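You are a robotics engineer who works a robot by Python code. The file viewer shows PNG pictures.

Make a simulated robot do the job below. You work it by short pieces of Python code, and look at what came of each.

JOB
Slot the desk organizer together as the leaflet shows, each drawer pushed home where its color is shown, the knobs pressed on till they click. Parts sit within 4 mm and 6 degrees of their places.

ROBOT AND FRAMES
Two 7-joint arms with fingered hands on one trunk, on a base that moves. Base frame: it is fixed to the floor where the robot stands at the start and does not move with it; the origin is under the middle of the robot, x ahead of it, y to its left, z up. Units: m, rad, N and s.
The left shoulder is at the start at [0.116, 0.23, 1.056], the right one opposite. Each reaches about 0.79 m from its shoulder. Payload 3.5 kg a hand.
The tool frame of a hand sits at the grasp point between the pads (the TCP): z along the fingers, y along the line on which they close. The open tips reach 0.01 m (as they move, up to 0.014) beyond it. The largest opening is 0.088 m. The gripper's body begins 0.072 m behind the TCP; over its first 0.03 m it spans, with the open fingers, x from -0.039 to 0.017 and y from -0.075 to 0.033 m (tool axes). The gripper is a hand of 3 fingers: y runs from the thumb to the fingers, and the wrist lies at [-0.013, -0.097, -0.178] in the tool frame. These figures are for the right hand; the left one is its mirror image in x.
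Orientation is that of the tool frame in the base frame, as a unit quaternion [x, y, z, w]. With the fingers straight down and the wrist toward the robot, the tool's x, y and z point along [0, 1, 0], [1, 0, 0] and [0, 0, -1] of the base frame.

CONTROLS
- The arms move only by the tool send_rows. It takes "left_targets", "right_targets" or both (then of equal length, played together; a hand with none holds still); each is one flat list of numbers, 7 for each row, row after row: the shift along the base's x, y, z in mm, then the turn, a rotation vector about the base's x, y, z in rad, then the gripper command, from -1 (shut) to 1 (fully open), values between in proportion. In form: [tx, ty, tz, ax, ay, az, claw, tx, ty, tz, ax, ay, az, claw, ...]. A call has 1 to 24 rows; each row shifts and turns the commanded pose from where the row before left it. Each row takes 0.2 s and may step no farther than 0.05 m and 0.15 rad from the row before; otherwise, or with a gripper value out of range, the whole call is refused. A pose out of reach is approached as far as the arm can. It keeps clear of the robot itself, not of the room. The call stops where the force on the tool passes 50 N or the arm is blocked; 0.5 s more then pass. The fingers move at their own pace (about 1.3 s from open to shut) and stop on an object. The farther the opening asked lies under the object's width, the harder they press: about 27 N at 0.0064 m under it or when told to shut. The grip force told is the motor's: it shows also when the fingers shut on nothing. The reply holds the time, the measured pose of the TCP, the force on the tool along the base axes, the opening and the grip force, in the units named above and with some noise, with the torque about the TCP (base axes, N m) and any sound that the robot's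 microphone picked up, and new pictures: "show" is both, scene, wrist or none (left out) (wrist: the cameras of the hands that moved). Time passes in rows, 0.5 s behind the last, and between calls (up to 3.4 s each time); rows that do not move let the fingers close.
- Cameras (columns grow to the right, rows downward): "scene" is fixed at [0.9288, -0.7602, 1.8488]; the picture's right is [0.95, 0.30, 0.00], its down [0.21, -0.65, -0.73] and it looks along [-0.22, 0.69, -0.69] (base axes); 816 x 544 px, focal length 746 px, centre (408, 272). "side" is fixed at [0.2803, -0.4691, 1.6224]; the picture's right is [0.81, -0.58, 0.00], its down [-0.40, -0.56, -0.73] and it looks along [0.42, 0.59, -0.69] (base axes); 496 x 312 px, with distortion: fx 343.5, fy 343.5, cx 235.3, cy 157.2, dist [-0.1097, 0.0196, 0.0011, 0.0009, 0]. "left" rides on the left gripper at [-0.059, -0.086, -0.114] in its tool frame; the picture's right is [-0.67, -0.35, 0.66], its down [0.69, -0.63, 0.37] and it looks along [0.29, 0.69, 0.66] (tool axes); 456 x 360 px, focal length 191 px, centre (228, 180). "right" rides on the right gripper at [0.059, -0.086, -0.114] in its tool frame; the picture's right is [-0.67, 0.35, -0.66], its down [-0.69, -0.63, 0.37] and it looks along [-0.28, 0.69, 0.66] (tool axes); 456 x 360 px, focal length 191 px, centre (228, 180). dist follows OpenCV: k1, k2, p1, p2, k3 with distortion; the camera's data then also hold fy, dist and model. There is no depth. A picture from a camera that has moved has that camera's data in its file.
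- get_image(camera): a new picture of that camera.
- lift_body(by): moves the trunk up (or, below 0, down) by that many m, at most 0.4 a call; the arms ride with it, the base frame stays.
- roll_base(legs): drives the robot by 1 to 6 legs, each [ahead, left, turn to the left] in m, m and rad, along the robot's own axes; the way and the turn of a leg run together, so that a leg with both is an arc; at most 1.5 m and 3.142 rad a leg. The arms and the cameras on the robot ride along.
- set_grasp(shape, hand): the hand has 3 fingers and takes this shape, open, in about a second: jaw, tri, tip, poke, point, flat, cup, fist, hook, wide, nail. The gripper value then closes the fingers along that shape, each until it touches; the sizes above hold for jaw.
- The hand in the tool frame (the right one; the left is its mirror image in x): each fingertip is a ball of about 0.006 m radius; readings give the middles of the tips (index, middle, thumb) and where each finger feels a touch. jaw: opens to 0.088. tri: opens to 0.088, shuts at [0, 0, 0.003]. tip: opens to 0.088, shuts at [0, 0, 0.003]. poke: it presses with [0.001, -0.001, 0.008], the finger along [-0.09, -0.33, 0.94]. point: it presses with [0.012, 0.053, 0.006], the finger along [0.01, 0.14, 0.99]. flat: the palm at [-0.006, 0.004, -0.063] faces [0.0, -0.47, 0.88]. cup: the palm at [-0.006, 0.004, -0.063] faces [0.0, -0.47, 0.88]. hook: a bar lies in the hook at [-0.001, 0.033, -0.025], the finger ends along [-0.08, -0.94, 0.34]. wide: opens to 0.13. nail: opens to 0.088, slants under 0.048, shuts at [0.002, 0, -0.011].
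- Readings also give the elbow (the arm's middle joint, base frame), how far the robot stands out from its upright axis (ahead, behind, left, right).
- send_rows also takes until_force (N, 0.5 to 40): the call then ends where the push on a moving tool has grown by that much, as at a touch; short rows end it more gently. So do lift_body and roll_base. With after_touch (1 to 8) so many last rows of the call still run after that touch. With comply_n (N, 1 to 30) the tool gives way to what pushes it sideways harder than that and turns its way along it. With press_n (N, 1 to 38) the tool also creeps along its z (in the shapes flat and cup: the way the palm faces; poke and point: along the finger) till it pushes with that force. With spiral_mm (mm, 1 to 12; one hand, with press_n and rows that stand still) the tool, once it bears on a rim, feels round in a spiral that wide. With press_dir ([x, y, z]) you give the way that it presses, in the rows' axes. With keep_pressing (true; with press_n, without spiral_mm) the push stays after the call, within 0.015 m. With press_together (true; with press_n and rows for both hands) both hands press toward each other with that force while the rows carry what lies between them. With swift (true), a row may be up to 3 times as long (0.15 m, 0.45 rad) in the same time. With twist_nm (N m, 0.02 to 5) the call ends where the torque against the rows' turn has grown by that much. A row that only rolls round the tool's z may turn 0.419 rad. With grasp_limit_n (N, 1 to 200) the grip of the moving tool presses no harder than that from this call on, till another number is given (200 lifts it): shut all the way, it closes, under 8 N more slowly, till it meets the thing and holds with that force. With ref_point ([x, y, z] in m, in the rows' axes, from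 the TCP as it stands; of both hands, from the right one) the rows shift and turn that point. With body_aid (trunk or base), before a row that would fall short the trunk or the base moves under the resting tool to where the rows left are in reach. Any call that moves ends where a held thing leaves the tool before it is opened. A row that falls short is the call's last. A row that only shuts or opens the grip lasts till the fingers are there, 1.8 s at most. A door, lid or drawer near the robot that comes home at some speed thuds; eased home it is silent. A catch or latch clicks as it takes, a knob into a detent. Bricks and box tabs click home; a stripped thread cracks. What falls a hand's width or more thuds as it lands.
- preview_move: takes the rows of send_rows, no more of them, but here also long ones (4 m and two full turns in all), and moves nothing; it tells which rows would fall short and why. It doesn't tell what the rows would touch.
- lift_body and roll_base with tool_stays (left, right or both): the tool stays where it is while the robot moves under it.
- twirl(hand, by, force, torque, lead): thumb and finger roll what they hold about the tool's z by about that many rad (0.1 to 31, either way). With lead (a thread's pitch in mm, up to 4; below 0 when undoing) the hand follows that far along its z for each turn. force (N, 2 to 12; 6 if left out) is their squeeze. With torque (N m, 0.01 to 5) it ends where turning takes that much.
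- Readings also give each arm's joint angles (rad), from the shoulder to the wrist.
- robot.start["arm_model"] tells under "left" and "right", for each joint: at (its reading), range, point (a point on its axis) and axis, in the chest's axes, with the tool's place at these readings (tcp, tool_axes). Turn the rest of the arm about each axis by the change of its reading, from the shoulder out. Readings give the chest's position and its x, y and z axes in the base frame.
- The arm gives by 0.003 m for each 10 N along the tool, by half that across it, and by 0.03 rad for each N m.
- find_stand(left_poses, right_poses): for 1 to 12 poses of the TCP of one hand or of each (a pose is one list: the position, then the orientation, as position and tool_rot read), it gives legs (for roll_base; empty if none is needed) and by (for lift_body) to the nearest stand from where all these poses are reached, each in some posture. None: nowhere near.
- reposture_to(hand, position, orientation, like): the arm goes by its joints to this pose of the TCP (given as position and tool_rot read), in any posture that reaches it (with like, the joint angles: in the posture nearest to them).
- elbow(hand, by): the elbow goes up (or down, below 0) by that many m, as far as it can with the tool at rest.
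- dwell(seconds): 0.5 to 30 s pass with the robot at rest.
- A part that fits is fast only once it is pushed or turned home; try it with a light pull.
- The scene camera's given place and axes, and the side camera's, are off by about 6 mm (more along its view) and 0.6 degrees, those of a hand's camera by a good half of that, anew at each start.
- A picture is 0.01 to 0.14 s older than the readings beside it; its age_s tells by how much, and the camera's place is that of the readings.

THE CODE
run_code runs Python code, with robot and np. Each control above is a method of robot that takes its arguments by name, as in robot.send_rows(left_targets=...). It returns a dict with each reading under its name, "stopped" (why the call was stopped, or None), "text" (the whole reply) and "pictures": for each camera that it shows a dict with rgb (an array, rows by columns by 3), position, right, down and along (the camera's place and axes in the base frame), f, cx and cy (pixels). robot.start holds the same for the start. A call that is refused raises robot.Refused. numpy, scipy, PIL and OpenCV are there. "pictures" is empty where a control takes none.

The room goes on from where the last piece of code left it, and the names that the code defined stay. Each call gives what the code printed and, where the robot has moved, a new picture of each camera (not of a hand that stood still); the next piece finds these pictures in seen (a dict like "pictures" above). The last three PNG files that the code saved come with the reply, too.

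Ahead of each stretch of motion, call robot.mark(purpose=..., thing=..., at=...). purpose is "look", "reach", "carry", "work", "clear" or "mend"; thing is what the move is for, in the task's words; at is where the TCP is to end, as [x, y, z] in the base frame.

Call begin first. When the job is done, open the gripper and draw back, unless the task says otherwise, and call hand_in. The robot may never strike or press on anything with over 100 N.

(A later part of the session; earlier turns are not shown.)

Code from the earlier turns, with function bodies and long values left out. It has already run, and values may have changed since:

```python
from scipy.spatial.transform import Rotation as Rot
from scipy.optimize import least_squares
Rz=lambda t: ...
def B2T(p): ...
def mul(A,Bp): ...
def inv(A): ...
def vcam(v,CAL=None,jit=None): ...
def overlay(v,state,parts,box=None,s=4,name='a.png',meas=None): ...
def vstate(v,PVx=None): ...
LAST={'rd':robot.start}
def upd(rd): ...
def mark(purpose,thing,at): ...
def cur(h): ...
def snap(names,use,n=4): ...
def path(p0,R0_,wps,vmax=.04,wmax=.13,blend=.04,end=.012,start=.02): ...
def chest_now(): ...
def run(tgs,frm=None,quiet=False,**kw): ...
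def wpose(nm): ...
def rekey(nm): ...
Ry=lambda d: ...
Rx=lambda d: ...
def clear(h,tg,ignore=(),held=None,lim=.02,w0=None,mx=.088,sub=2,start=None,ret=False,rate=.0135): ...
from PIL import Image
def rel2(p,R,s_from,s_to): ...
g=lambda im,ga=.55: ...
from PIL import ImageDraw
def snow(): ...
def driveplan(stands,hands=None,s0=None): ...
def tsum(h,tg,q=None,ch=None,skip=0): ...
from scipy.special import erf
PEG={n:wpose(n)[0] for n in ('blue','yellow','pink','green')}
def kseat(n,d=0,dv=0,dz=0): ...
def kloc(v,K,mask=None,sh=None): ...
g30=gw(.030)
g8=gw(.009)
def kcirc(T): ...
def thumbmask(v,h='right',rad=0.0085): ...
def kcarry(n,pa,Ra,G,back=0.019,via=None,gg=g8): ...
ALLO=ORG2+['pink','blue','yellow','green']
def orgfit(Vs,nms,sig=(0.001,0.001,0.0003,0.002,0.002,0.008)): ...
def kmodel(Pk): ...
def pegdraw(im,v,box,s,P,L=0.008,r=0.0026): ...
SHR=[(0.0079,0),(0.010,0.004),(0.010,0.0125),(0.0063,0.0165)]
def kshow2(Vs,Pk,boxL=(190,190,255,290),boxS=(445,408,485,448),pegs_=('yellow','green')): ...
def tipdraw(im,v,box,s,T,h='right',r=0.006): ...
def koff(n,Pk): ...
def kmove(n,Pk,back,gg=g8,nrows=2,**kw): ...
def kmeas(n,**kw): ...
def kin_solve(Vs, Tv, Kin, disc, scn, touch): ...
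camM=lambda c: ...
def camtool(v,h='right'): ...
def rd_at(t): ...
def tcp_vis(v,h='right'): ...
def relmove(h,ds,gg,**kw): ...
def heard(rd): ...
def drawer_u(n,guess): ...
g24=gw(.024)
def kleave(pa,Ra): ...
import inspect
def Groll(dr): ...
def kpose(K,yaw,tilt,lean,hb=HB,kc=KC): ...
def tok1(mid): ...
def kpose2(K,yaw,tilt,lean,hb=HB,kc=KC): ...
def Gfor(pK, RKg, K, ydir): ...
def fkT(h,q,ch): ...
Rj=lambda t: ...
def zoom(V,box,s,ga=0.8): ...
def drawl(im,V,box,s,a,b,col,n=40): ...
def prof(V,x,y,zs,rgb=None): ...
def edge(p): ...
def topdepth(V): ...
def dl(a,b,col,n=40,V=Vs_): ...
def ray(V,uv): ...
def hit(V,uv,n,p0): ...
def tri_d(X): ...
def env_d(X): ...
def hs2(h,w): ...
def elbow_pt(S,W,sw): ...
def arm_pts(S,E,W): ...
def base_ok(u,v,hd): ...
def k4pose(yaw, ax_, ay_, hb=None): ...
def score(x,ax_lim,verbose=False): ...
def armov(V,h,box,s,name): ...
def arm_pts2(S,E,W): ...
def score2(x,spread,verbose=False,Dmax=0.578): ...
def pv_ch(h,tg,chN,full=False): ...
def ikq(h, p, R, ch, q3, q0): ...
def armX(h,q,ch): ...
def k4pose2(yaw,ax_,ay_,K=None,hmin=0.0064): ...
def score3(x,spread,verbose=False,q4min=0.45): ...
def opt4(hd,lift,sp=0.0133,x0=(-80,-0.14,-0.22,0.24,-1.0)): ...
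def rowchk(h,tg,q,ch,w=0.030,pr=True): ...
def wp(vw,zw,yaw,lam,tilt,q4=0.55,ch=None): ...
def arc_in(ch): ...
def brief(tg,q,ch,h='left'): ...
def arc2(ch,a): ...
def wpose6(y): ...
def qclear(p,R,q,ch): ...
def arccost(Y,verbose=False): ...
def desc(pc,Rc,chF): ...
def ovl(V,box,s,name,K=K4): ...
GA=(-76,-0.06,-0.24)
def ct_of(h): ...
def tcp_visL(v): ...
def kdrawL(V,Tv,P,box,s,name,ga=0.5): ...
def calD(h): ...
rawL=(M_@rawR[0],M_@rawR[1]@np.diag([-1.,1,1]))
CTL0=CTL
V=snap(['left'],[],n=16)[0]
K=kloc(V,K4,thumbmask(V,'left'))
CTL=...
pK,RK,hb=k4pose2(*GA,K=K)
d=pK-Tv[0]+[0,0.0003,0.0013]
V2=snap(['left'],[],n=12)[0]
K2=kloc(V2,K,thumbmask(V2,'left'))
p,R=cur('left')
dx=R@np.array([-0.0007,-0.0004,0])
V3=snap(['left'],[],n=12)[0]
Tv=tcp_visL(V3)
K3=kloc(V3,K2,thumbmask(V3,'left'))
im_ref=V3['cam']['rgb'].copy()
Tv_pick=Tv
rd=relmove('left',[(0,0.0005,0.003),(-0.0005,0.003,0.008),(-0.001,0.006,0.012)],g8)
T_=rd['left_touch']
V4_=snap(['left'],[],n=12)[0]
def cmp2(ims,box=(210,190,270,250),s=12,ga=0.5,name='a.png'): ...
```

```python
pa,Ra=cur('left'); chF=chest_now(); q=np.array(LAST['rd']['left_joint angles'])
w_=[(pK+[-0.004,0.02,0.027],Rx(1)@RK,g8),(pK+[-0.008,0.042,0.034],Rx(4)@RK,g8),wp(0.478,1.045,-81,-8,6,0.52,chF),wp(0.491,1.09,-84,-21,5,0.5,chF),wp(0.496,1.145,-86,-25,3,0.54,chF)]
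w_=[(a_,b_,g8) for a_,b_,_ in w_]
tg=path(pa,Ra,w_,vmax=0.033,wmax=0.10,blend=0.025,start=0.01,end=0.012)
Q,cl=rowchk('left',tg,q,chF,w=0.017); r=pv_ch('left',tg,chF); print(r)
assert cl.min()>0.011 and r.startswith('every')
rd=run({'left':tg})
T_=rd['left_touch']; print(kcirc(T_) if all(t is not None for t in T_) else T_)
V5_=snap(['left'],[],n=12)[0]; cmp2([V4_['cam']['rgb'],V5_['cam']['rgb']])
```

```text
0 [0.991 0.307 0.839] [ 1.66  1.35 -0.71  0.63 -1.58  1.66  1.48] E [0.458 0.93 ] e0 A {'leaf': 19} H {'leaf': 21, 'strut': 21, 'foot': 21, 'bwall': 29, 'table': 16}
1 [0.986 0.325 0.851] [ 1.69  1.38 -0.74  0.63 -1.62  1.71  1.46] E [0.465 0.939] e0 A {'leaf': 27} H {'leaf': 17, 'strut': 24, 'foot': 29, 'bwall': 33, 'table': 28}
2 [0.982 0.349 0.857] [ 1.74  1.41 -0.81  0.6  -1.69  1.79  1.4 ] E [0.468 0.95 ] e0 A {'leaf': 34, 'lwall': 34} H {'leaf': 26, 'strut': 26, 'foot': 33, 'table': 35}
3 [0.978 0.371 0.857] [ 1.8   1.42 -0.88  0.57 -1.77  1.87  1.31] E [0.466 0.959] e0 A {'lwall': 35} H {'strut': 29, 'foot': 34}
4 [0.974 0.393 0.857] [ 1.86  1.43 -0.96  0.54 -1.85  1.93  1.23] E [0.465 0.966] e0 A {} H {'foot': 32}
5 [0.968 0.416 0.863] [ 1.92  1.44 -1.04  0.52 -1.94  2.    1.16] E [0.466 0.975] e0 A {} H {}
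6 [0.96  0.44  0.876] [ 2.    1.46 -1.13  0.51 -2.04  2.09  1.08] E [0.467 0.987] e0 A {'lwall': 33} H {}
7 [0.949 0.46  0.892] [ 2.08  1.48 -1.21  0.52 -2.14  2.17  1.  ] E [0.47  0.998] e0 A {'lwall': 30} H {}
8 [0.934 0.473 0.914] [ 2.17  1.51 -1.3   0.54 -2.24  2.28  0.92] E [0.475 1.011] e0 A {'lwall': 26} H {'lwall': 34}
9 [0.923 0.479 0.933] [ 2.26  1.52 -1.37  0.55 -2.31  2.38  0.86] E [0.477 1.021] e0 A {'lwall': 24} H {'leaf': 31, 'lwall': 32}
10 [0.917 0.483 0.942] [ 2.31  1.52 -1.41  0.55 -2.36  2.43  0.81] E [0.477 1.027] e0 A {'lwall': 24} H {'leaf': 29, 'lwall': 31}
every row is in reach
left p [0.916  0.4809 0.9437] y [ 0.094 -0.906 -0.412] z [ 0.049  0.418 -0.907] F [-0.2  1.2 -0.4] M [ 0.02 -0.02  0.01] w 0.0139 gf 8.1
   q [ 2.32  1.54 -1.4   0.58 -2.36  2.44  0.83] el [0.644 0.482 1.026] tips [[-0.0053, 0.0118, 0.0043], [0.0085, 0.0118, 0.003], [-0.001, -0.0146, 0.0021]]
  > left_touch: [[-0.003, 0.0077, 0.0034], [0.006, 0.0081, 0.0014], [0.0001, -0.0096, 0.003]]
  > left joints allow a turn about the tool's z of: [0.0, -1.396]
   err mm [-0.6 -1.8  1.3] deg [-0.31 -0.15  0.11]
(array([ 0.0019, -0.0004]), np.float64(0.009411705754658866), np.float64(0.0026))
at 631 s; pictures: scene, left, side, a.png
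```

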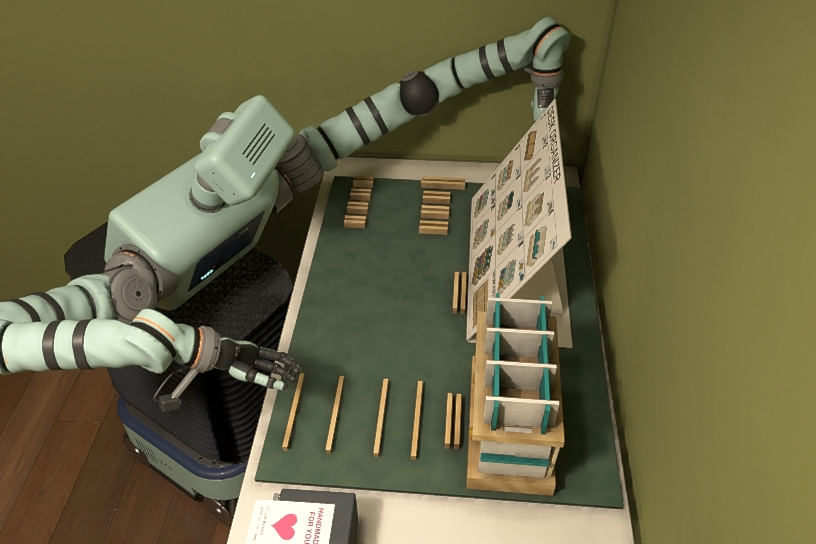

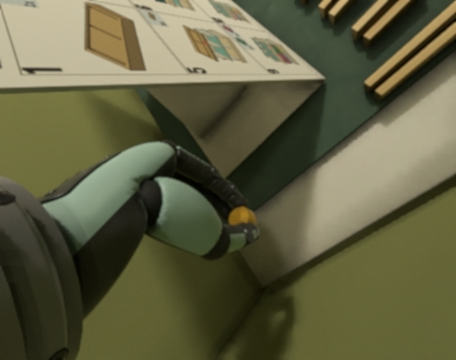

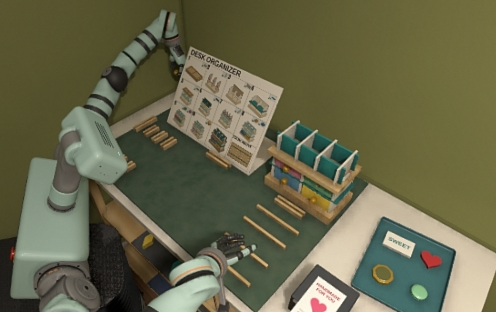

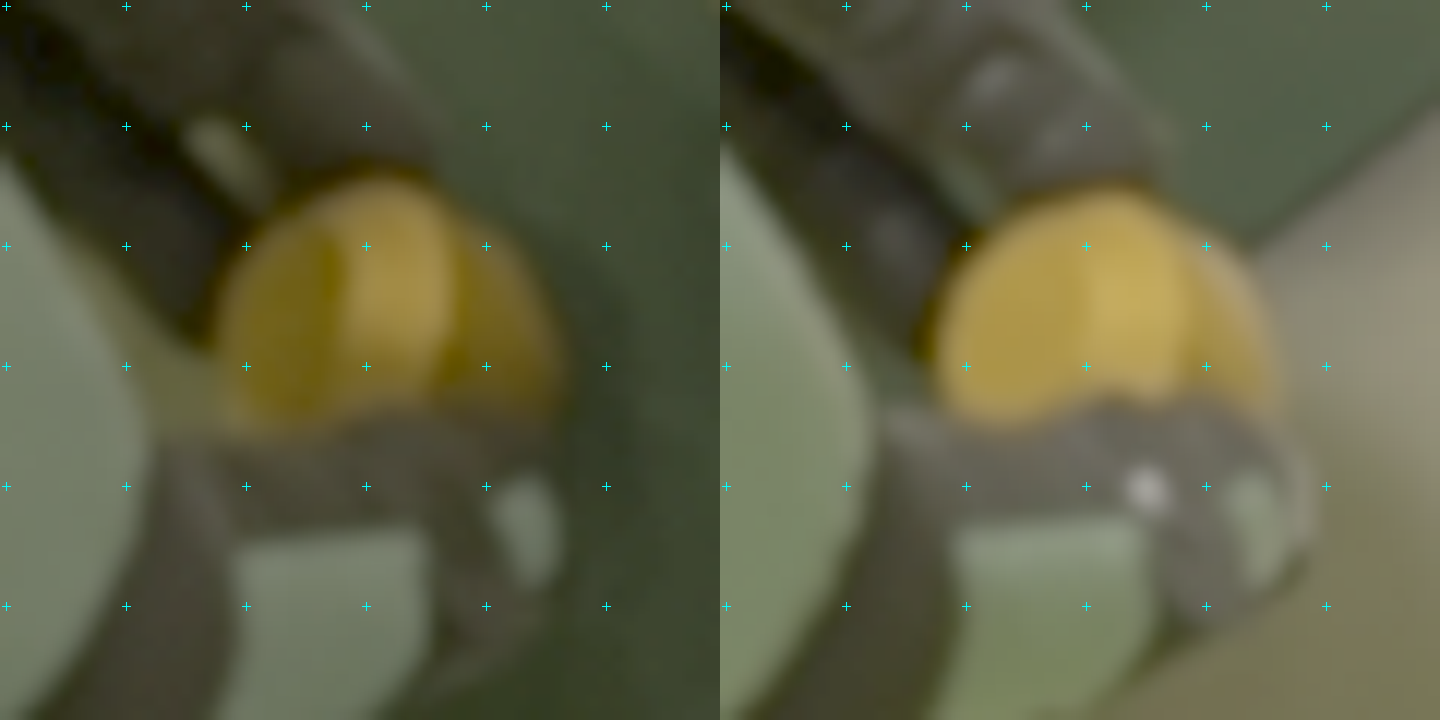

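```python
def kinL(a,c=(0.0015,0.0,0.0035)):
    a=np.array(a,float); a/=np.linalg.norm(a); y=np.cross([1,0,0.],a); y/=np.linalg.norm(y); R=np.c_[a,y,np.cross(a,y)]
    return np.array(c)+a*0.009,R
def Groll2(Kin_,ang):
    G=inv(Kin_); y=G[1][:,1]; return mul((np.zeros(3),Rx(ang-np.degrees(np.arctan2(y[2],y[1])))),G)
KinL=kinL((0.03,-0.04,1))
s0=snow(); pa,Ra=cur('left'); q0=np.array(LAST['rd']['left_joint angles']); chN=chest_now()
def chest_at(S): p,R=rel2(chN[0],chN[1],s0,S); return p,R
def topress(p0,R0,G,back=0.019):
    pP_,RP_=mul(kseat('green',-back),G)
    w=[(pP_+[-0.06,0.11,0.02],Rz(np.radians(-3))@Ry(45)@RP_,g8),(pP_+[-0.022,0.02,0.003],Ry(8)@RP_,g8),(pP_,RP_,g8)]
    return path(p0,R0,w,vmax=0.045,wmax=0.12,blend=0.03,start=0.015,end=0.007)
for S in ((0.02,-0.05,-30),(0.02,-0.15,-30),(0.0,-0.15,-20),(0.0,-0.25,-20),(0.0,-0.25,-10),(0.0,-0.35,-10),(-0.03,-0.1,-20),(-0.03,-0.2,-15)):
    p0,R0=rel2(pa,Ra,s0,S); out=[]
    for ang in (202,212):
        G=Groll2(KinL,ang); tg=topress(p0,R0,G); pe,Re=mul(kseat('green',-0.002),G)
        out.append(tsum('left',tg+[(pe,Re,g8)],q0,chest_at(S))[0])
    print(S,p0.round(3),len(tg),'\n    '+'\n    '.join(out))
```

```text
(0.02, -0.05, -30) [0.807 0.189 0.944] 18 
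    margin 0.05 (q5@15) min|q6| 0.94 maxstep 0.26 err 34.4 elz 0.96 end [2.3, 1.3, -1.8, 1.8, -2.8, 0.9, 2.7]
    margin 0.05 (q5@16) min|q6| 1.14 maxstep 0.22 err 3.2 elz 0.96 end [2.1, 1.2, -1.4, 1.8, -2.8, 1.1, 2.1]
(0.02, -0.15, -30) [0.807 0.089 0.944] 18 
    margin 0.05 (q5@16) min|q6| 0.93 maxstep 0.24 err 7.4 elz 0.96 end [1.7, 1.6, -1.0, 2.0, -2.8, 0.9, 2.3]
    margin 0.13 (q5@17) min|q6| 1.05 maxstep 0.21 err 0.1 elz 0.97 end [1.8, 1.5, -1.1, 2.0, -2.7, 1.0, 2.0]
(0.0, -0.15, -20) [0.733 0.222 0.944] 19 
    margin 0.05 (q5@18) min|q6| 0.93 maxstep 0.20 err 4.1 elz 0.93 end [1.8, 1.2, -1.0, 1.8, -2.8, 0.9, 2.1]
    margin 0.12 (q5@18) min|q6| 1.07 maxstep 0.19 err 0.1 elz 0.93 end [1.8, 1.2, -1.0, 1.7, -2.7, 1.1, 1.9]
(0.0, -0.25, -20) [0.733 0.122 0.944] 19 
    margin 0.22 (q5@18) min|q6| 0.71 maxstep 0.24 err 0.1 elz 0.95 end [1.7, 1.5, -1.0, 1.9, -2.6, 0.7, 2.1]
    margin 0.32 (q5@18) min|q6| 0.87 maxstep 0.21 err 0.1 elz 0.95 end [1.7, 1.5, -1.0, 1.9, -2.5, 0.9, 1.9]
(0.0, -0.25, -10) [0.658 0.244 0.944] 21 
    margin 0.21 (q5@19) min|q6| 0.82 maxstep 0.18 err 0.1 elz 0.91 end [1.7, 1.1, -0.9, 1.7, -2.6, 0.8, 1.9]
    margin 0.26 (q5@20) min|q6| 0.96 maxstep 0.17 err 0.1 elz 0.92 end [1.8, 1.1, -1.0, 1.7, -2.6, 1.0, 1.7]
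(0.0, -0.35, -10) [0.658 0.144 0.944] 21 
    margin 0.46 (q6@0) min|q6| 0.59 maxstep 0.20 err 0.1 elz 0.93 end [1.6, 1.4, -0.9, 1.8, -2.3, 0.6, 1.8]
    margin 0.46 (q6@0) min|q6| 0.77 maxstep 0.17 err 0.1 elz 0.93 end [1.7, 1.4, -0.9, 1.8, -2.3, 0.8, 1.6]
(-0.03, -0.1, -20) [0.703 0.272 0.944] 19 
    margin 0.05 (q5@18) min|q6| 0.89 maxstep 0.19 err 2.4 elz 0.92 end [1.9, 1.0, -1.1, 1.5, -2.8, 0.9, 2.1]
    margin 0.11 (q5@18) min|q6| 1.04 maxstep 0.18 err 0.1 elz 0.93 end [1.9, 1.0, -1.0, 1.5, -2.7, 1.0, 1.8]
(-0.03, -0.2, -15) [0.668 0.235 0.944] 20 
    margin 0.18 (q5@18) min|q6| 0.82 maxstep 0.18 err 0.1 elz 0.91 end [1.7, 1.1, -0.9, 1.6, -2.6, 0.8, 1.9]
    margin 0.24 (q5@19) min|q6| 0.96 maxstep 0.17 err 0.1 elz 0.92 end [1.8, 1.1, -1.0, 1.6, -2.6, 1.0, 1.7]
at 631 s; pictures: none, as the robot has not moved
```

```python
s0=snow(); SP=(0.0,-0.30,-15); S1=(s0[0]-0.115,s0[1]-0.002,s0[2])
legs,TG,ss=driveplan([S1,SP]); print(legs)
clear('left',TG['left'],lim=0.04,w0=0.014,rate=0,ignore=('k1','k2','k4')); clear('right',TG['right'],lim=0.06,ignore=('k1','k2','k4'))
print(TG['right'][-1][0],rel2(B2T(LAST['rd']['right_elbow']),np.eye(3),s0,SP)[0])
m_=[]
for s_ in ss:
    XA,rA,X=armX('left',q0,chest_at(s_)); m_.append({k:round(float((d-rA).min())*1e3) for k,d in env_d(XA).items() if (d-rA).min()<0.04})
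print(m_)
```

```text
[[-0.09821866215024606, -0.05985060071056785, 0.0], [0.1990351581017993, -0.5087743060257356, 0.26808507337884585]]
left clear: leaf 23.6(idx@2), lwall 27.8(wrist@0)
right clear: 
[ 0.4982 -0.679   0.9589] [ 0.0603 -0.8388  1.047 ]
[{'lwall': 18}, {'lwall': 18}, {'lwall': 18}, {'lwall': 18}, {'lwall': 19}, {'lwall': 19}, {'lwall': 19}, {'lwall': 19}, {'lwall': 19}, {'lwall': 19}, {'lwall': 20}, {'lwall': 20}, {}, {}, {}, {}, {}, {}, {}, {}, {}, {}, {}, {}]
at 631 s; pictures: none, as the robot has not moved
```

```python
mark('carry','last knob to the green drawer',PEG['green']+[-0.03,0,0])
rd=robot.roll_base(legs=legs); upd(rd); print(rd['stopped'],snow(),heard(rd),rd['left_ft_force'],rd['left_grip_width'],rd['left_touch'],cur('left')[0])
V6_=snap(['left'],[],n=16)[0]; cmp2([V5_['cam']['rgb'],V6_['cam']['rgb']],ga=0.7)
```

```text
None (np.float64(0.02011269155328341), np.float64(-0.2945320519713983), np.float64(-15.234057463609112)) [] [0.5, -0.4, -0.2] 0.0153 [[-0.0042, 0.0081, 0.0035], [0.0054, 0.0089, 0.0024], [0.0, -0.0097, 0.0032]] [0.7147 0.1382 0.9433]
at 635 s; pictures: scene, right, left, side, a.png
```

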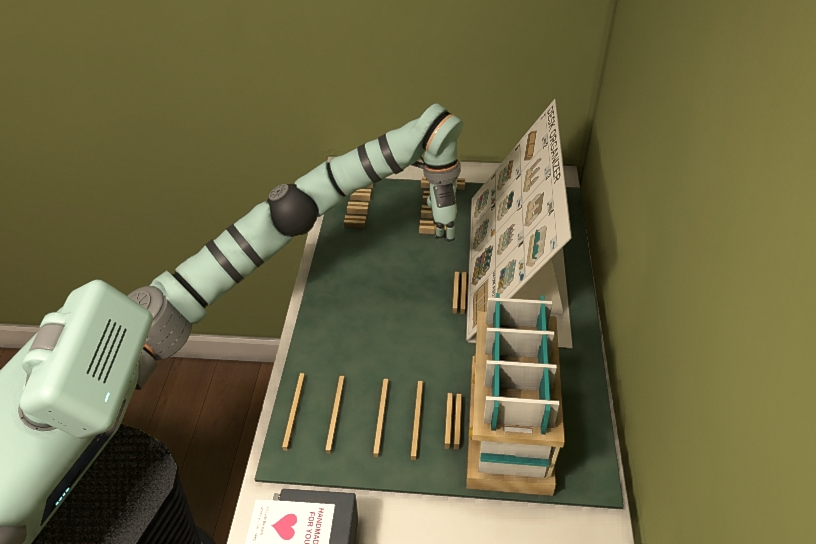

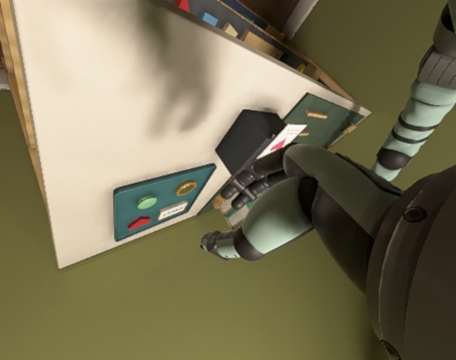

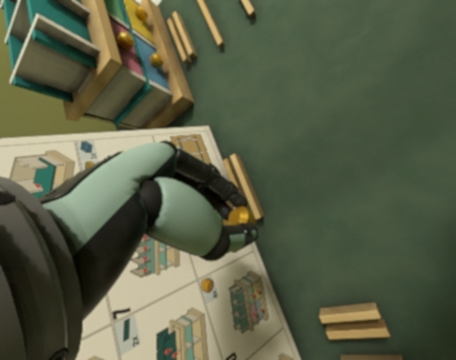

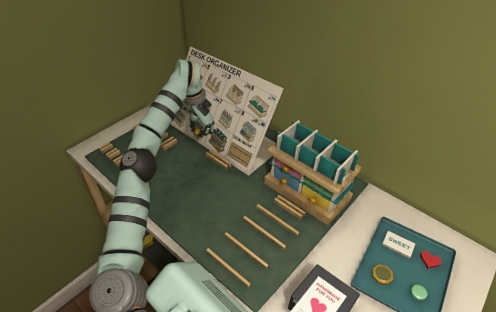

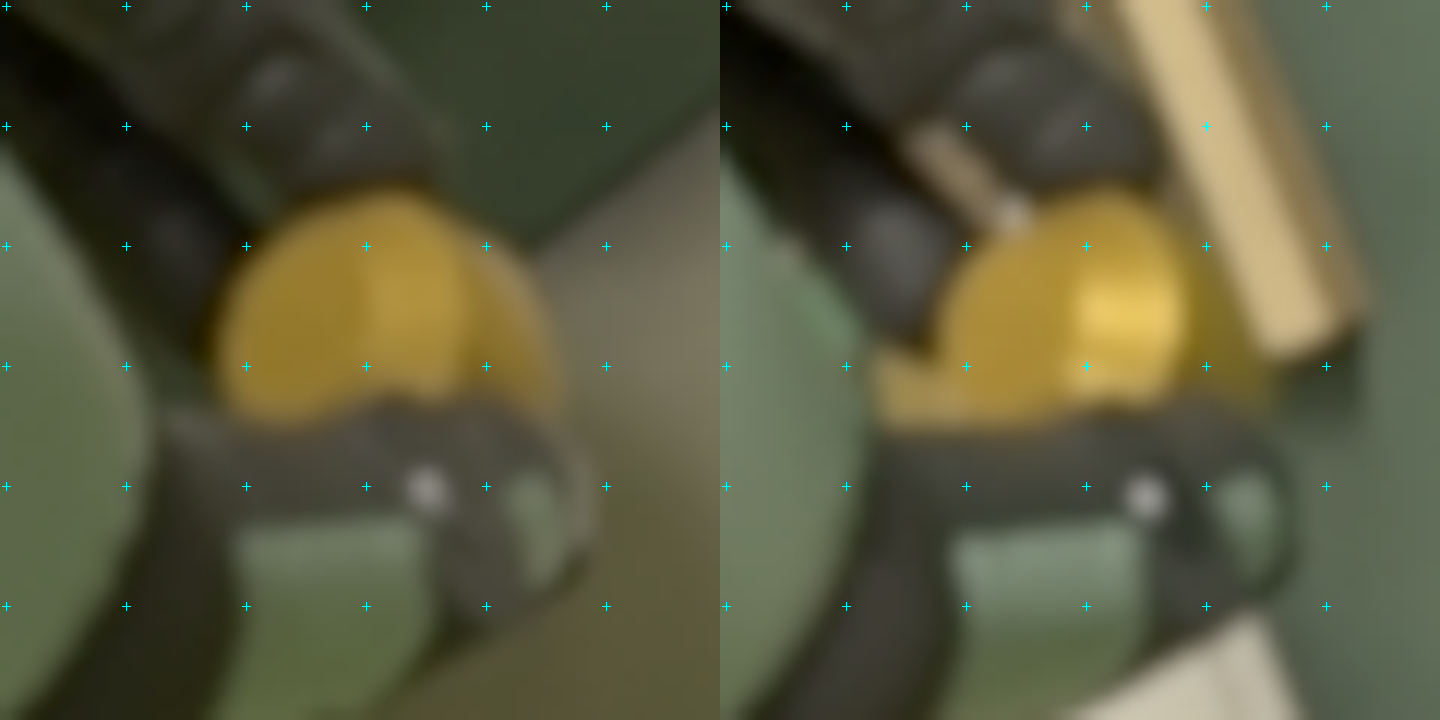

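```python
from scipy.ndimage import gaussian_filter
from scipy.spatial import ConvexHull
print(SHR)
def sdpoly(P,G):
    H=ConvexHull(P); return (G@H.equations[:,:2].T+H.equations[:,2]).max(1)
def kproj(X,CTx):
    Xc=(X-CTx[0])@CTx[1]; c=vcam(V6_); return np.c_[c['cx']+c['f']*Xc[:,0]/Xc[:,2],c['cy']+c['f']*Xc[:,1]/Xc[:,2]]
TH=np.linspace(0,2*np.pi,48,endpoint=False)
def krings(Kn,sh): return [Kn[0]+np.c_[-z*np.ones(48),R_*np.cos(TH),R_*np.sin(TH)]@Kn[1].T for R_,z in sh]
def kresid(rgb,G,Kn,sh,sig,ctr,CTx):
    P=[kproj(r,CTx) for r in krings(Kn,sh)]
    S=lambda pts:0.5-0.5*erf(sdpoly(pts,G)/(sig*1.414))
    a,cn,ds=S(np.vstack(P)),S(np.vstack(P[2:])),S(P[3]); cn=np.minimum(cn,a); ds=np.minimum(ds,cn)
    x,y=((G-ctr)/12).T; ang=np.arctan2(y,x); cols=[ds,ds*x,ds*y]
    for m in (cn-ds,a-cn): cols+=[m,m*x,m*y,m*y*y,m*y**3]
    for a0 in np.radians(np.arange(-200,41,20)): cols.append((1-a)*np.clip(1-np.abs((ang-a0+np.pi)%(2*np.pi)-np.pi)/np.radians(20),0,1))
    A=np.array(cols).T; Y=rgb[G[:,1].astype(int),G[:,0].astype(int)]
    co=np.linalg.solve(A.T@A+1e-3*np.eye(A.shape[1]),A.T@Y); return (A@co-Y),A@co
def kfitL(V,K0,sh,ymax,free_axis=True,free_sh=False,prior=(0.0015,0.0),psig=(0.0008,0.0008),sig=1.2,CTx=None,name=None):
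    CTx=CTx or CTL; rgb=np.asarray(V['cam']['rgb'],float); P=np.vstack([kproj(r,CTx) for r in krings(K0,sh)]); ctr=P.mean(0)
    G=np.array([(x,y) for y in range(int(ctr[1])-22,ymax+1) for x in range(int(ctr[0])-24,int(ctr[0])+25)],float); G=G[sdpoly(P,G)<2.8]
    def mk(x):
        c0=K0[0]-K0[1][:,0]*0.009+x[:3]*1e-3; R=Rot.from_rotvec(np.radians([x[3],x[4],0])).as_matrix()@K0[1] if free_axis else K0[1]
        s=np.array(sh,float).copy()
        if free_sh: s[0,0]+=x[5]*1e-3; s[2,0]+=x[6]*1e-3; s[2,1]+=x[7]*1e-3; s[3,0]+=x[8]*1e-3; s[3,1]+=x[9]*1e-3; s[1]=s[0]+(s[2]-s[0])*0.5+[x[10]*1e-3,0]
        return (c0+R[:,0]*0.009,R),s,c0
    sc=np.ptp(rgb[G[:,1].astype(int),G[:,0].astype(int)])*0.03
    def r(x):
        Kn,s,c0=mk(x); return np.r_[kresid(rgb,G,Kn,s,sig,ctr,CTx)[0].ravel()/sc/2,(c0[:2]-prior)/np.array(psig),x[3:5]/30,x[5:]/2]
    so=least_squares(r,np.zeros(11),diff_step=None,x_scale=[1,1,1,4,4,1,1,1,1,1,1],loss='soft_l1'); Kn,s,c0=mk(so.x); C=np.linalg.inv(so.jac.T@so.jac+1e-9*np.eye(11))
    print('c',np.round(c0*1e3,1),'axis',Kn[1][:,0].round(3),'sd deg',np.sqrt(np.diag(C))[3:5].round(1),'rms',np.sqrt(np.mean(so.fun**2)).round(2),np.round(s*1e3,1).tolist() if free_sh else '')
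    if name:
        box=(int(ctr[0])-25,int(ctr[1])-25,int(ctr[0])+25,int(ctr[1])+25); im=zoom(V,box,14,ga=0.6); d_=ImageDraw.Draw(im)
        for r_,col in zip(krings(Kn,s),('cyan','blue','red','white')):
            for u_,w_ in kproj(r_,CTx): x,y=(u_+.5-box[0])*14,(w_+.5-box[1])*14; d_.ellipse([x-1.5,y-1.5,x+1.5,y+1.5],fill=col)
        im.save(name)
    return Kn,s
a0=-Tv_pick[1][2]; print(a0)
K0=kinL(a0,(0.0015,0.0012,0.003))
Kn3,shL=kfitL(V3,K0,SHR,221,free_axis=False,free_sh=True,prior=(0.0015,0.001),name='a.png')
Kn2,sh2=kfitL(V2,kinL(a0,(0.0006,-0.001,0.005)),SHR,229,free_axis=False,free_sh=True,prior=(0.0006,-0.001),psig=(0.001,0.001),name='b.png')
```

```text
[(0.0079, 0), (0.01, 0.004), (0.01, 0.0125), (0.0063, 0.0165)]
[-0.0574 -0.2379  0.9696]
c [1.2 1.2 1. ] axis [-0.057 -0.238  0.97 ] sd deg [30. 30.] rms 0.35 [[8.8, 0.0], [11.4, 5.9], [10.6, 11.9], [6.1, 16.0]]
c [ 1.3 -1.6  5.1] axis [-0.057 -0.238  0.97 ] sd deg [30. 30.] rms 0.35 [[8.4, 0.0], [11.9, 6.5], [10.9, 13.0], [6.1, 17.0]]
at 635 s; pictures: a.png, b.png
```

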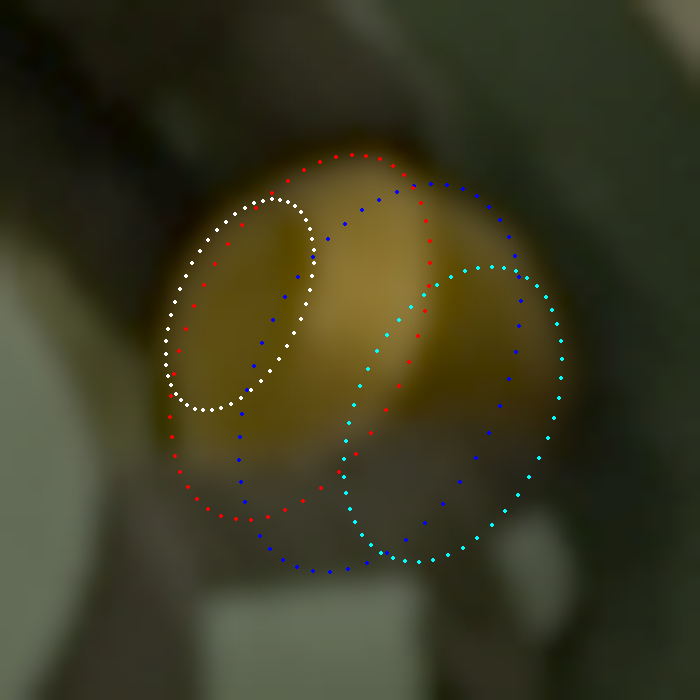

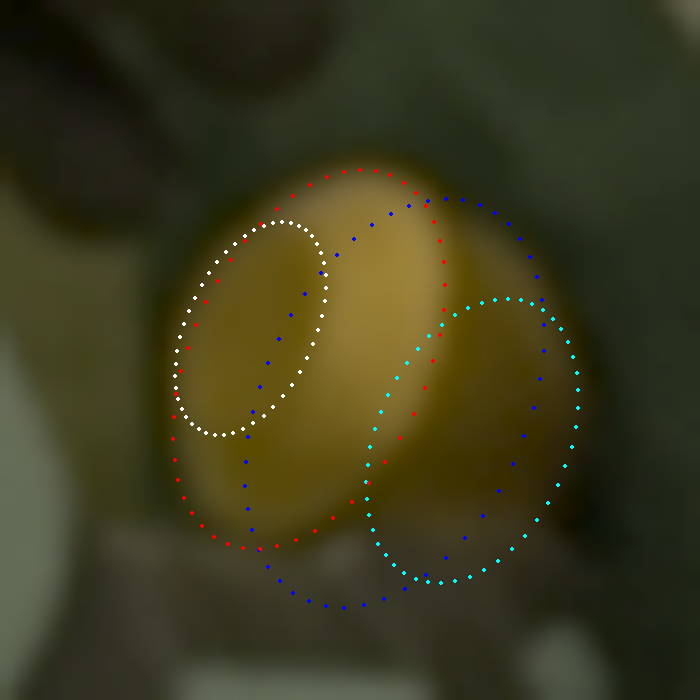

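```python
def kresid(rgb,G,Kn,sh,sig,ctr,CTx):
    P=[kproj(r,CTx) for r in krings(Kn,sh)]
    S=lambda pts:0.5-0.5*erf(sdpoly(pts,G)/(sig*1.414))
    st,cn,ds=S(np.vstack(P[:2])),S(np.vstack(P[2:])),S(P[3]); a=np.maximum(st,cn); ds=np.minimum(ds,cn)
    x,y=((G-ctr)/12).T; ang=np.arctan2(y,x); cols=[ds,ds*x,ds*y]
    for m in (cn-ds,a-cn): cols+=[m,m*x,m*y,m*y*y,m*y**3]
    for a0 in np.radians(np.arange(-200,41,20)): cols.append((1-a)*np.clip(1-np.abs((ang-a0+np.pi)%(2*np.pi)-np.pi)/np.radians(20),0,1))
    A=np.array(cols).T; Y=rgb[G[:,1].astype(int),G[:,0].astype(int)]
    co=np.linalg.solve(A.T@A+1e-3*np.eye(A.shape[1]),A.T@Y); return (A@co-Y),A@co
src=inspect.getsource(kfitL).replace("s[1]=s[0]+(s[2]-s[0])*0.5+[x[10]*1e-3,0]","s[1]=[s[0,0]+x[10]*1e-3,s[2,1]]"); exec(src)
SM=[(0.0085,0),(0.0085,0.0125),(0.0108,0.0125),(0.0061,0.0165)]
_,s3=kfitL(V3,K0,SM,221,free_axis=False,free_sh=True,prior=(0.0015,0.001))
_,s2=kfitL(V2,kinL(a0,(0.0006,-0.001,0.005)),SM,229,free_axis=False,free_sh=True,prior=(0.0006,-0.001),psig=(0.001,0.001),name='a.png')
shL=(s2+s3)/2
print('check upright'); kfitL(V3,K0,shL,221,prior=(0.0015,0.001)); kfitL(V2,kinL(a0,(0.0006,-0.001,0.005)),shL,222,prior=(0.0006,-0.001))
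print('carried')
for V_,nm in ((V4_,None),(V5_,'b.png'),(V6_,'c.png')): Kn,_=kfitL(V_,kinL((0.0,-0.08,1),(0.0013,0.0,0.003)),shL,221,prior=(0.0013,0.0),name=nm)
```

```text
c [ 1.1  1.3 -1.5] axis [-0.057 -0.238  0.97 ] sd deg [30. 30.] rms 0.36 [[10.2, 0.0], [10.9, 9.5], [10.3, 9.5], [6.1, 13.9]]
c [ 1.  -1.2  1.4] axis [-0.057 -0.238  0.97 ] sd deg [30. 30.] rms 0.36 [[10.5, 0.0], [11.4, 9.6], [10.7, 9.6], [6.0, 13.8]]
check upright
c [ 2.6 14.1 19.4] axis [-0.251  0.033  0.967] sd deg [1.  0.8] rms 0.72 
c [ 2.6  5.6 14.6] axis [-0.187 -0.089  0.978] sd deg [0.9 1.3] rms 0.73 
carried
c [ 1.3  0.8 -0.3] axis [-0.026 -0.207  0.978] sd deg [0.8 0.8] rms 0.33 
c [1.5 0.3 0.4] axis [-0.    -0.154  0.988] sd deg [0.8 0.8] rms 0.34 
c [2.  1.9 1.3] axis [ 0.067 -0.109  0.992] sd deg [1.  0.7] rms 0.73
at 635 s; pictures: a.png, b.png, c.png
```

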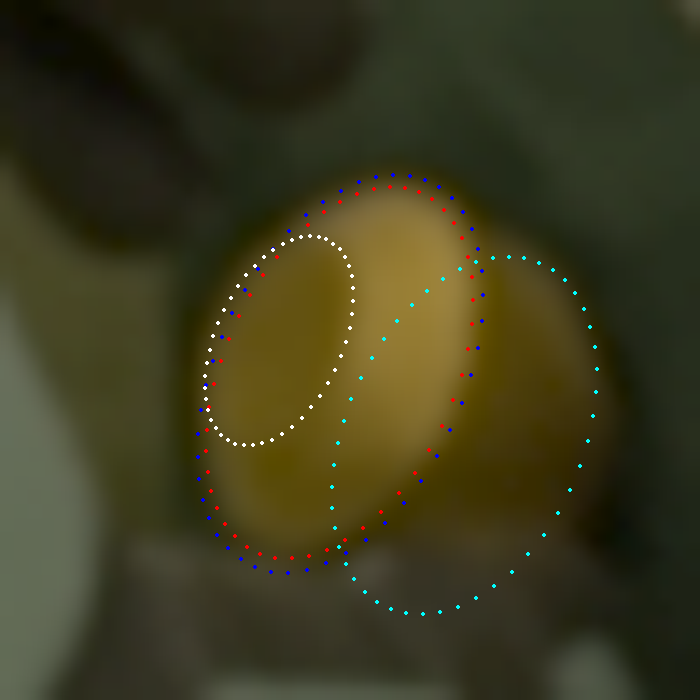

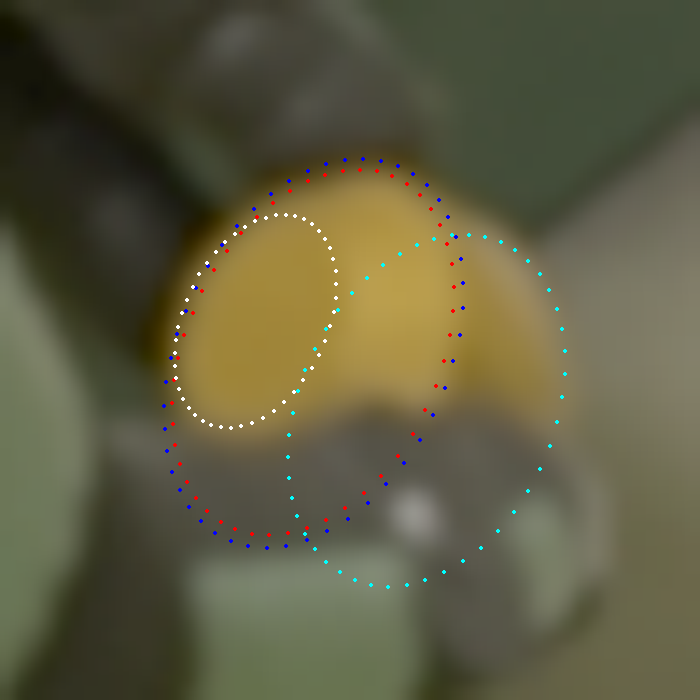

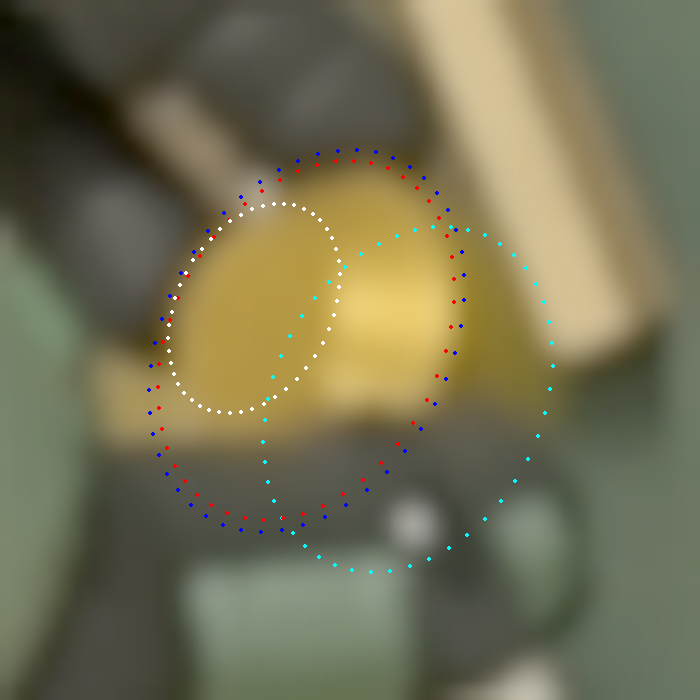

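```python
def kfit2(V,K0,sh,mask,free_axis=True,free_sh=False,prior=(0.0015,0.0),psig=0.0007,sig=1.25,name=None,quiet=False,gam=2.0):
    rgb=np.asarray(V['cam']['rgb'],float); rgb=255*(rgb/255)**gam if gam!=1 else rgb
    for rep in range(2):
        P=np.vstack([kproj(r,CTL) for r in krings(K0,sh)]); ctr=P.mean(0)
        G=np.array([(x,y) for y in range(int(ctr[1])-22,int(ctr[1])+22) for x in range(int(ctr[0])-24,int(ctr[0])+25)],float); G=G[(sdpoly(P,G)<3.0)&mask(G)]
        def mk(x):
            c0=K0[0]-K0[1][:,0]*0.009+x[:3]*1e-3; R=Rot.from_rotvec(np.radians([x[3],x[4],0])).as_matrix()@K0[1] if free_axis else K0[1]
            s=np.array(sh,float).copy()
            if free_sh: s[:3,0]+=x[5]*1e-3; s[:2,1]+=x[6]*1e-3; s[1,1]=s[0,1]+0.001; s[3,0]+=x[7]*1e-3; s[3,1]+=x[8]*1e-3; s[:2,0]+=x[9]*1e-3
            return (c0+R[:,0]*0.009,R),s,c0
        sc=np.ptp(rgb[G[:,1].astype(int),G[:,0].astype(int)])*0.02
        def r(x):
            Kn,s,c0=mk(x); s2_=s.copy(); s2_[1]=s[2]-[0.0002,0.0001]; return np.r_[kresid(rgb,G,Kn,s2_,sig,ctr,CTL)[0].ravel()/sc/2,(c0[:2]-prior)/psig*3,x[3:5]/40,x[5:]/2]
        so=least_squares(r,np.zeros(10),x_scale=[1,1,1,4,4,1,1,1,1,1],loss='soft_l1'); K0,sh,c0=mk(so.x)
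    if not quiet: print('c',np.round(c0*1e3,1),'axis',K0[1][:,0].round(3),'cost %.1f n %d'%(so.cost,len(G)),np.round(sh*1e3,1).tolist() if free_sh else '')
    if name:
        box=(int(ctr[0])-25,int(ctr[1])-25,int(ctr[0])+25,int(ctr[1])+25); im=zoom(V,box,14,ga=0.6); d_=ImageDraw.Draw(im)
        for r_,col in zip(krings(K0,sh),('cyan',None,'red','white')):
            for u_,w_ in kproj(r_,CTL): x,y=(u_+.5-box[0])*14,(w_+.5-box[1])*14; d_.ellipse([x-1.5,y-1.5,x+1.5,y+1.5],fill=col) if col else None
        im.save(name)
    return K0,sh
SM=np.array([(0.0102,0.003),(0.0102,0.004),(0.0105,0.0125),(0.0061,0.0167)])
m2=lambda G:G[:,1]<=229-np.clip(G[:,0]-243,0,2); m3=lambda G:G[:,1]<=np.where(G[:,0]<234,222,219.5)
_,s2=kfit2(V2,kinL(a0,(0.0008,-0.001,0.0045)),SM,m2,free_axis=False,free_sh=True,prior=(0.0008,-0.001),name='a.png')
_,s3=kfit2(V3,kinL(a0,(0.0013,0.001,0.0018)),SM,m3,free_axis=False,free_sh=True,prior=(0.0013,0.001))
shL=(s2+s3)/2
print('check upright'); kfit2(V3,kinL((0,-0.15,1),(0.0013,0.001,0.0018)),shL,m3,prior=(0.0013,0.001)); kfit2(V2,kinL((0,-0.15,1),(0.0008,-0.001,0.0045)),shL,m3,prior=(0.0008,-0.001))
print('carried')
for V_,nm in ((V4_,None),(V5_,'b.png'),(V6_,'c.png')):
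    for a_ in ((0.0,-0.15,1),(0.03,0.0,1)): Kn,_=kfit2(V_,kinL(a_,(0.0013,0.0,0.002)),shL,m3,prior=(0.0013,0.0),name=nm)
```

```text
c [ 1.3 -1.2  5.2] axis [-0.057 -0.238  0.97 ] cost 183.2 n 665 [[10.9, 4.3], [10.9, 5.3], [10.5, 12.5], [6.2, 16.5]]
c [2.3 0.8 1.5] axis [-0.057 -0.238  0.97 ] cost 182.7 n 505 [[11.2, 3.9], [11.2, 4.9], [11.3, 12.5], [6.9, 15.9]]
check upright
c [1.2 0.9 2.2] axis [-0.152 -0.233  0.96 ] cost 157.7 n 514 
c [ 1.  -2.2  4. ] axis [-0.089 -0.275  0.957] cost 80.6 n 395 
carried
c [ 1.3 -0.1  2.7] axis [-0.091 -0.238  0.967] cost 97.5 n 476 
c [ 1.2 -0.1  2.7] axis [-0.092 -0.238  0.967] cost 97.5 n 476 
c [2.4 0.6 4.7] axis [-0.027 -0.22   0.975] cost 127.6 n 441 
c [2.4 0.6 4.7] axis [-0.027 -0.22   0.975] cost 127.6 n 441 
c [2.3 0.  3.5] axis [-0.013 -0.172  0.985] cost 319.4 n 454 
c [2.3 0.1 3.5] axis [-0.013 -0.166  0.986] cost 342.3 n 463
at 635 s; pictures: a.png, b.png, c.png
```

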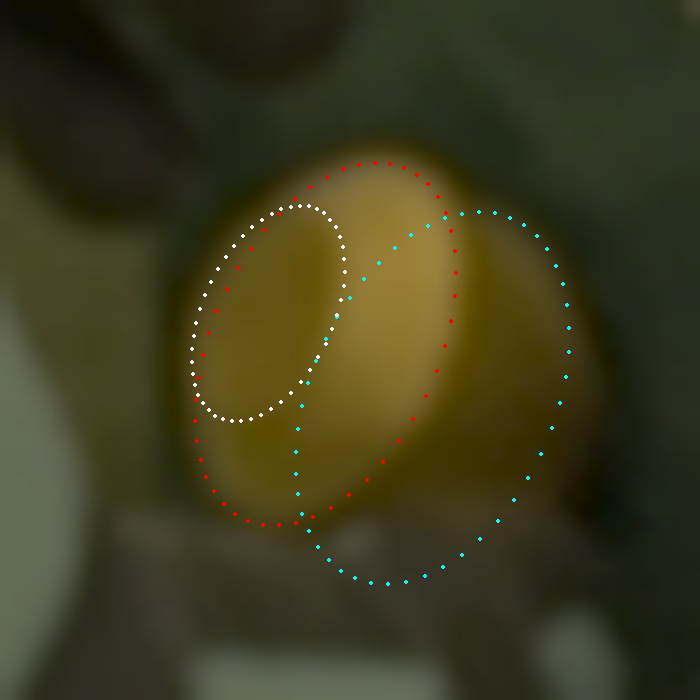

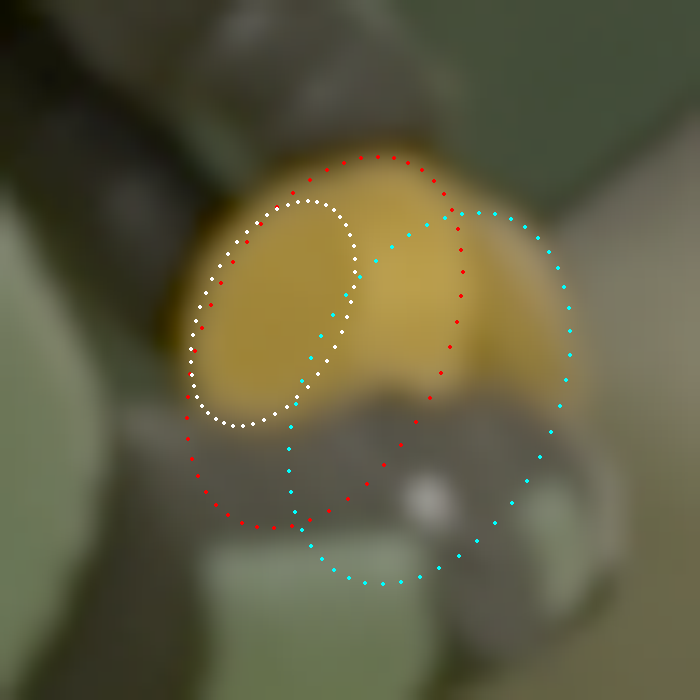

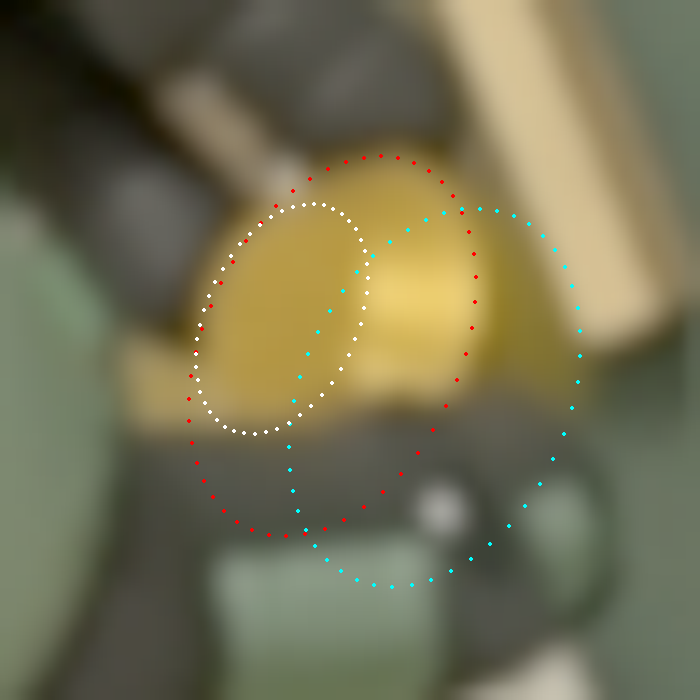

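```python
aL=np.array([0.04,-0.10,1]); aL/=np.linalg.norm(aL)
for V_ in (V5_,V6_): Kn,_=kfit2(V_,kinL(aL,(0.0013,0.0,0.003)),shL,m3,free_axis=False,prior=(0.0013,0.0))
print(kcirc(LAST['rd']['left_touch']))
KinL=kinL(aL,(0.0014,0.0,0.003))
pa,Ra=cur('left'); q0=np.array(LAST['rd']['left_joint angles'])
for ang in (198,205):
    G=Groll2(KinL,ang); tg=topress(pa,Ra,G); pe,Re=mul(kseat('green',-0.002),G)
    print(ang,len(tg),Re[:,1].round(2),Re[:,2].round(2)); clear('left',tg+[(pe,Re,g8)],w0=0.015,rate=0,ignore=('k1','k2','k4')); print(tsum('left',tg+[(pe,Re,g8)])[0]); print(pv_ch('left',tg+[(pe,Re,g8)],chest_now()))
Q,cl=rowchk('left',tg,q0,chest_now(),w=0.015,pr=False); print(np.round(cl*1e3))
```

```text
c [ 5.3  4.8 10.1] axis [ 0.04  -0.099  0.994] cost 197.1 n 430 
c [2.7 0.9 3.9] axis [ 0.04  -0.099  0.994] cost 424.5 n 468 
(array([0.0013, 0.    ]), np.float64(0.009791885290293576), np.float64(0.0030333333333333336))
198 19 [-0.11 -0.95 -0.31] [ 0.99 -0.09 -0.07]
left clear: green 4.0(thumb@19), shelf 7.6(idx@19), top 11.4(thumb@19), yellow 16.7(idx@19)
margin 0.41 (q5@18) min|q6| 0.55 maxstep 0.26 err 0.2 elz 0.94 end [1.6, 1.5, -1.0, 1.9, -2.4, 0.5, 2.1]
every row is in reach
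205 19 [-0.11 -0.9  -0.42] [ 0.99 -0.08 -0.08]
left clear: green 4.0(thumb@19), shelf 6.6(idx@19), top 8.6(thumb@19), yellow 15.6(idx@19)
margin 0.46 (q6@0) min|q6| 0.67 maxstep 0.22 err 0.2 elz 0.95 end [1.7, 1.5, -1.0, 1.9, -2.3, 0.7, 1.9]
every row is in reach
[ 97.  99. 100. 100. 101. 102. 107. 111. 119. 115. 112. 112. 110. 108. 103.  97.  89.  83.  80.]
at 635 s; pictures: scene, side
```

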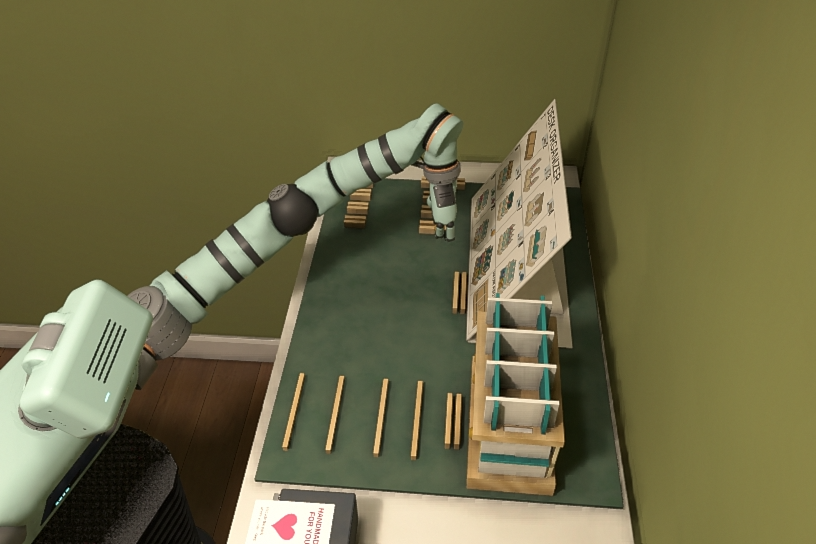

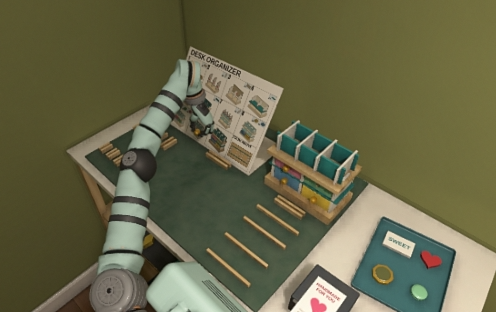

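```python
GL=Groll2(KinL,202); tg=topress(pa,Ra,GL,back=0.022)
mark('carry','last knob to the green drawer',tg[-1][0])
rd=run({'left':tg})
T_=rd['left_touch']; print(kcirc(T_))
def kmeasL(n='green'):
    for k_ in ALLO: rekey(k_)
    Vs=snap(['left','scene'],ALLO,n=14); orgfit(Vs,[n],sig=(0.0005,0.0005,0.0002,0.001,0.001,0.004))
    Tv=tcp_visL(Vs[0]); Pk=mul(Tv,KinL); print('knob rel peg',np.round(koff(n,Pk)*1000,1),'axis',np.round((wpose(n)[1].T@Pk[1])[:,0],3),'vis-cur',np.round((Tv[0]-cur('left')[0])*1000,1))
    kshow2(Vs,Pk,boxL=(210,185,290,260),boxS=(445,385,495,435),pegs_=('green',)); return Vs,Tv,Pk
P=wpose('green'); print(P[0])
Vs,Tv,Pk=kmeasL()
overlay(Vs[0],vstate(Vs[0]),ALLO,box=(130,60,456,360),s=3,name='c.png')
```

```text
left p [ 0.7711 -0.2532  0.9169] y [-0.113 -0.92  -0.375] z [ 0.993 -0.091 -0.077] F [0.1 0.1 0.7] M [ 0.03  0.03 -0.03] w 0.0135 gf 7.9
   q [ 1.66  1.55 -0.96  1.99 -2.4   0.65  2.03] el [0.454 0.094 0.954] tips [[-0.0041, 0.0116, 0.0035], [0.0095, 0.0126, 0.0027], [-0.0005, -0.0131, 0.0025]]
  > left_touch: [[-0.0023, 0.0086, 0.0031], [0.006, 0.0091, 0.0027], [-0.0001, -0.0086, 0.0032]]
  > left joints allow a turn about the tool's z of: [2.793, -1.92]
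   err mm [-0.6  0.3  1.2] deg [ 0.14  0.15 -0.15]
(array([0.0024, 0.0005]), np.float64(0.009381902556551613), np.float64(0.0029999999999999996))
[ 0.8066 -0.2548  0.9167]
views: [('left', 237, 0.43), ('scene', 290, 0.19)]
green#612 [ 0.8066 -0.2548  0.9168] rv [ 0.   0.  -0.7] moved [ 0.  -0.   0.1  0.  -0.   0. ] sd [0.5 0.5 0.2 0.1 0.1 0.2]
jit [-0.5 -0.4  0.3 -0.8  0.5  0.1]
knob rel peg [-24.3   1.    1.7] axis [ 1.     0.    -0.003] vis-cur [-0.8  0.6  0.6]
at 640 s; pictures: scene, left, side, a.png, b.png, c.png
```

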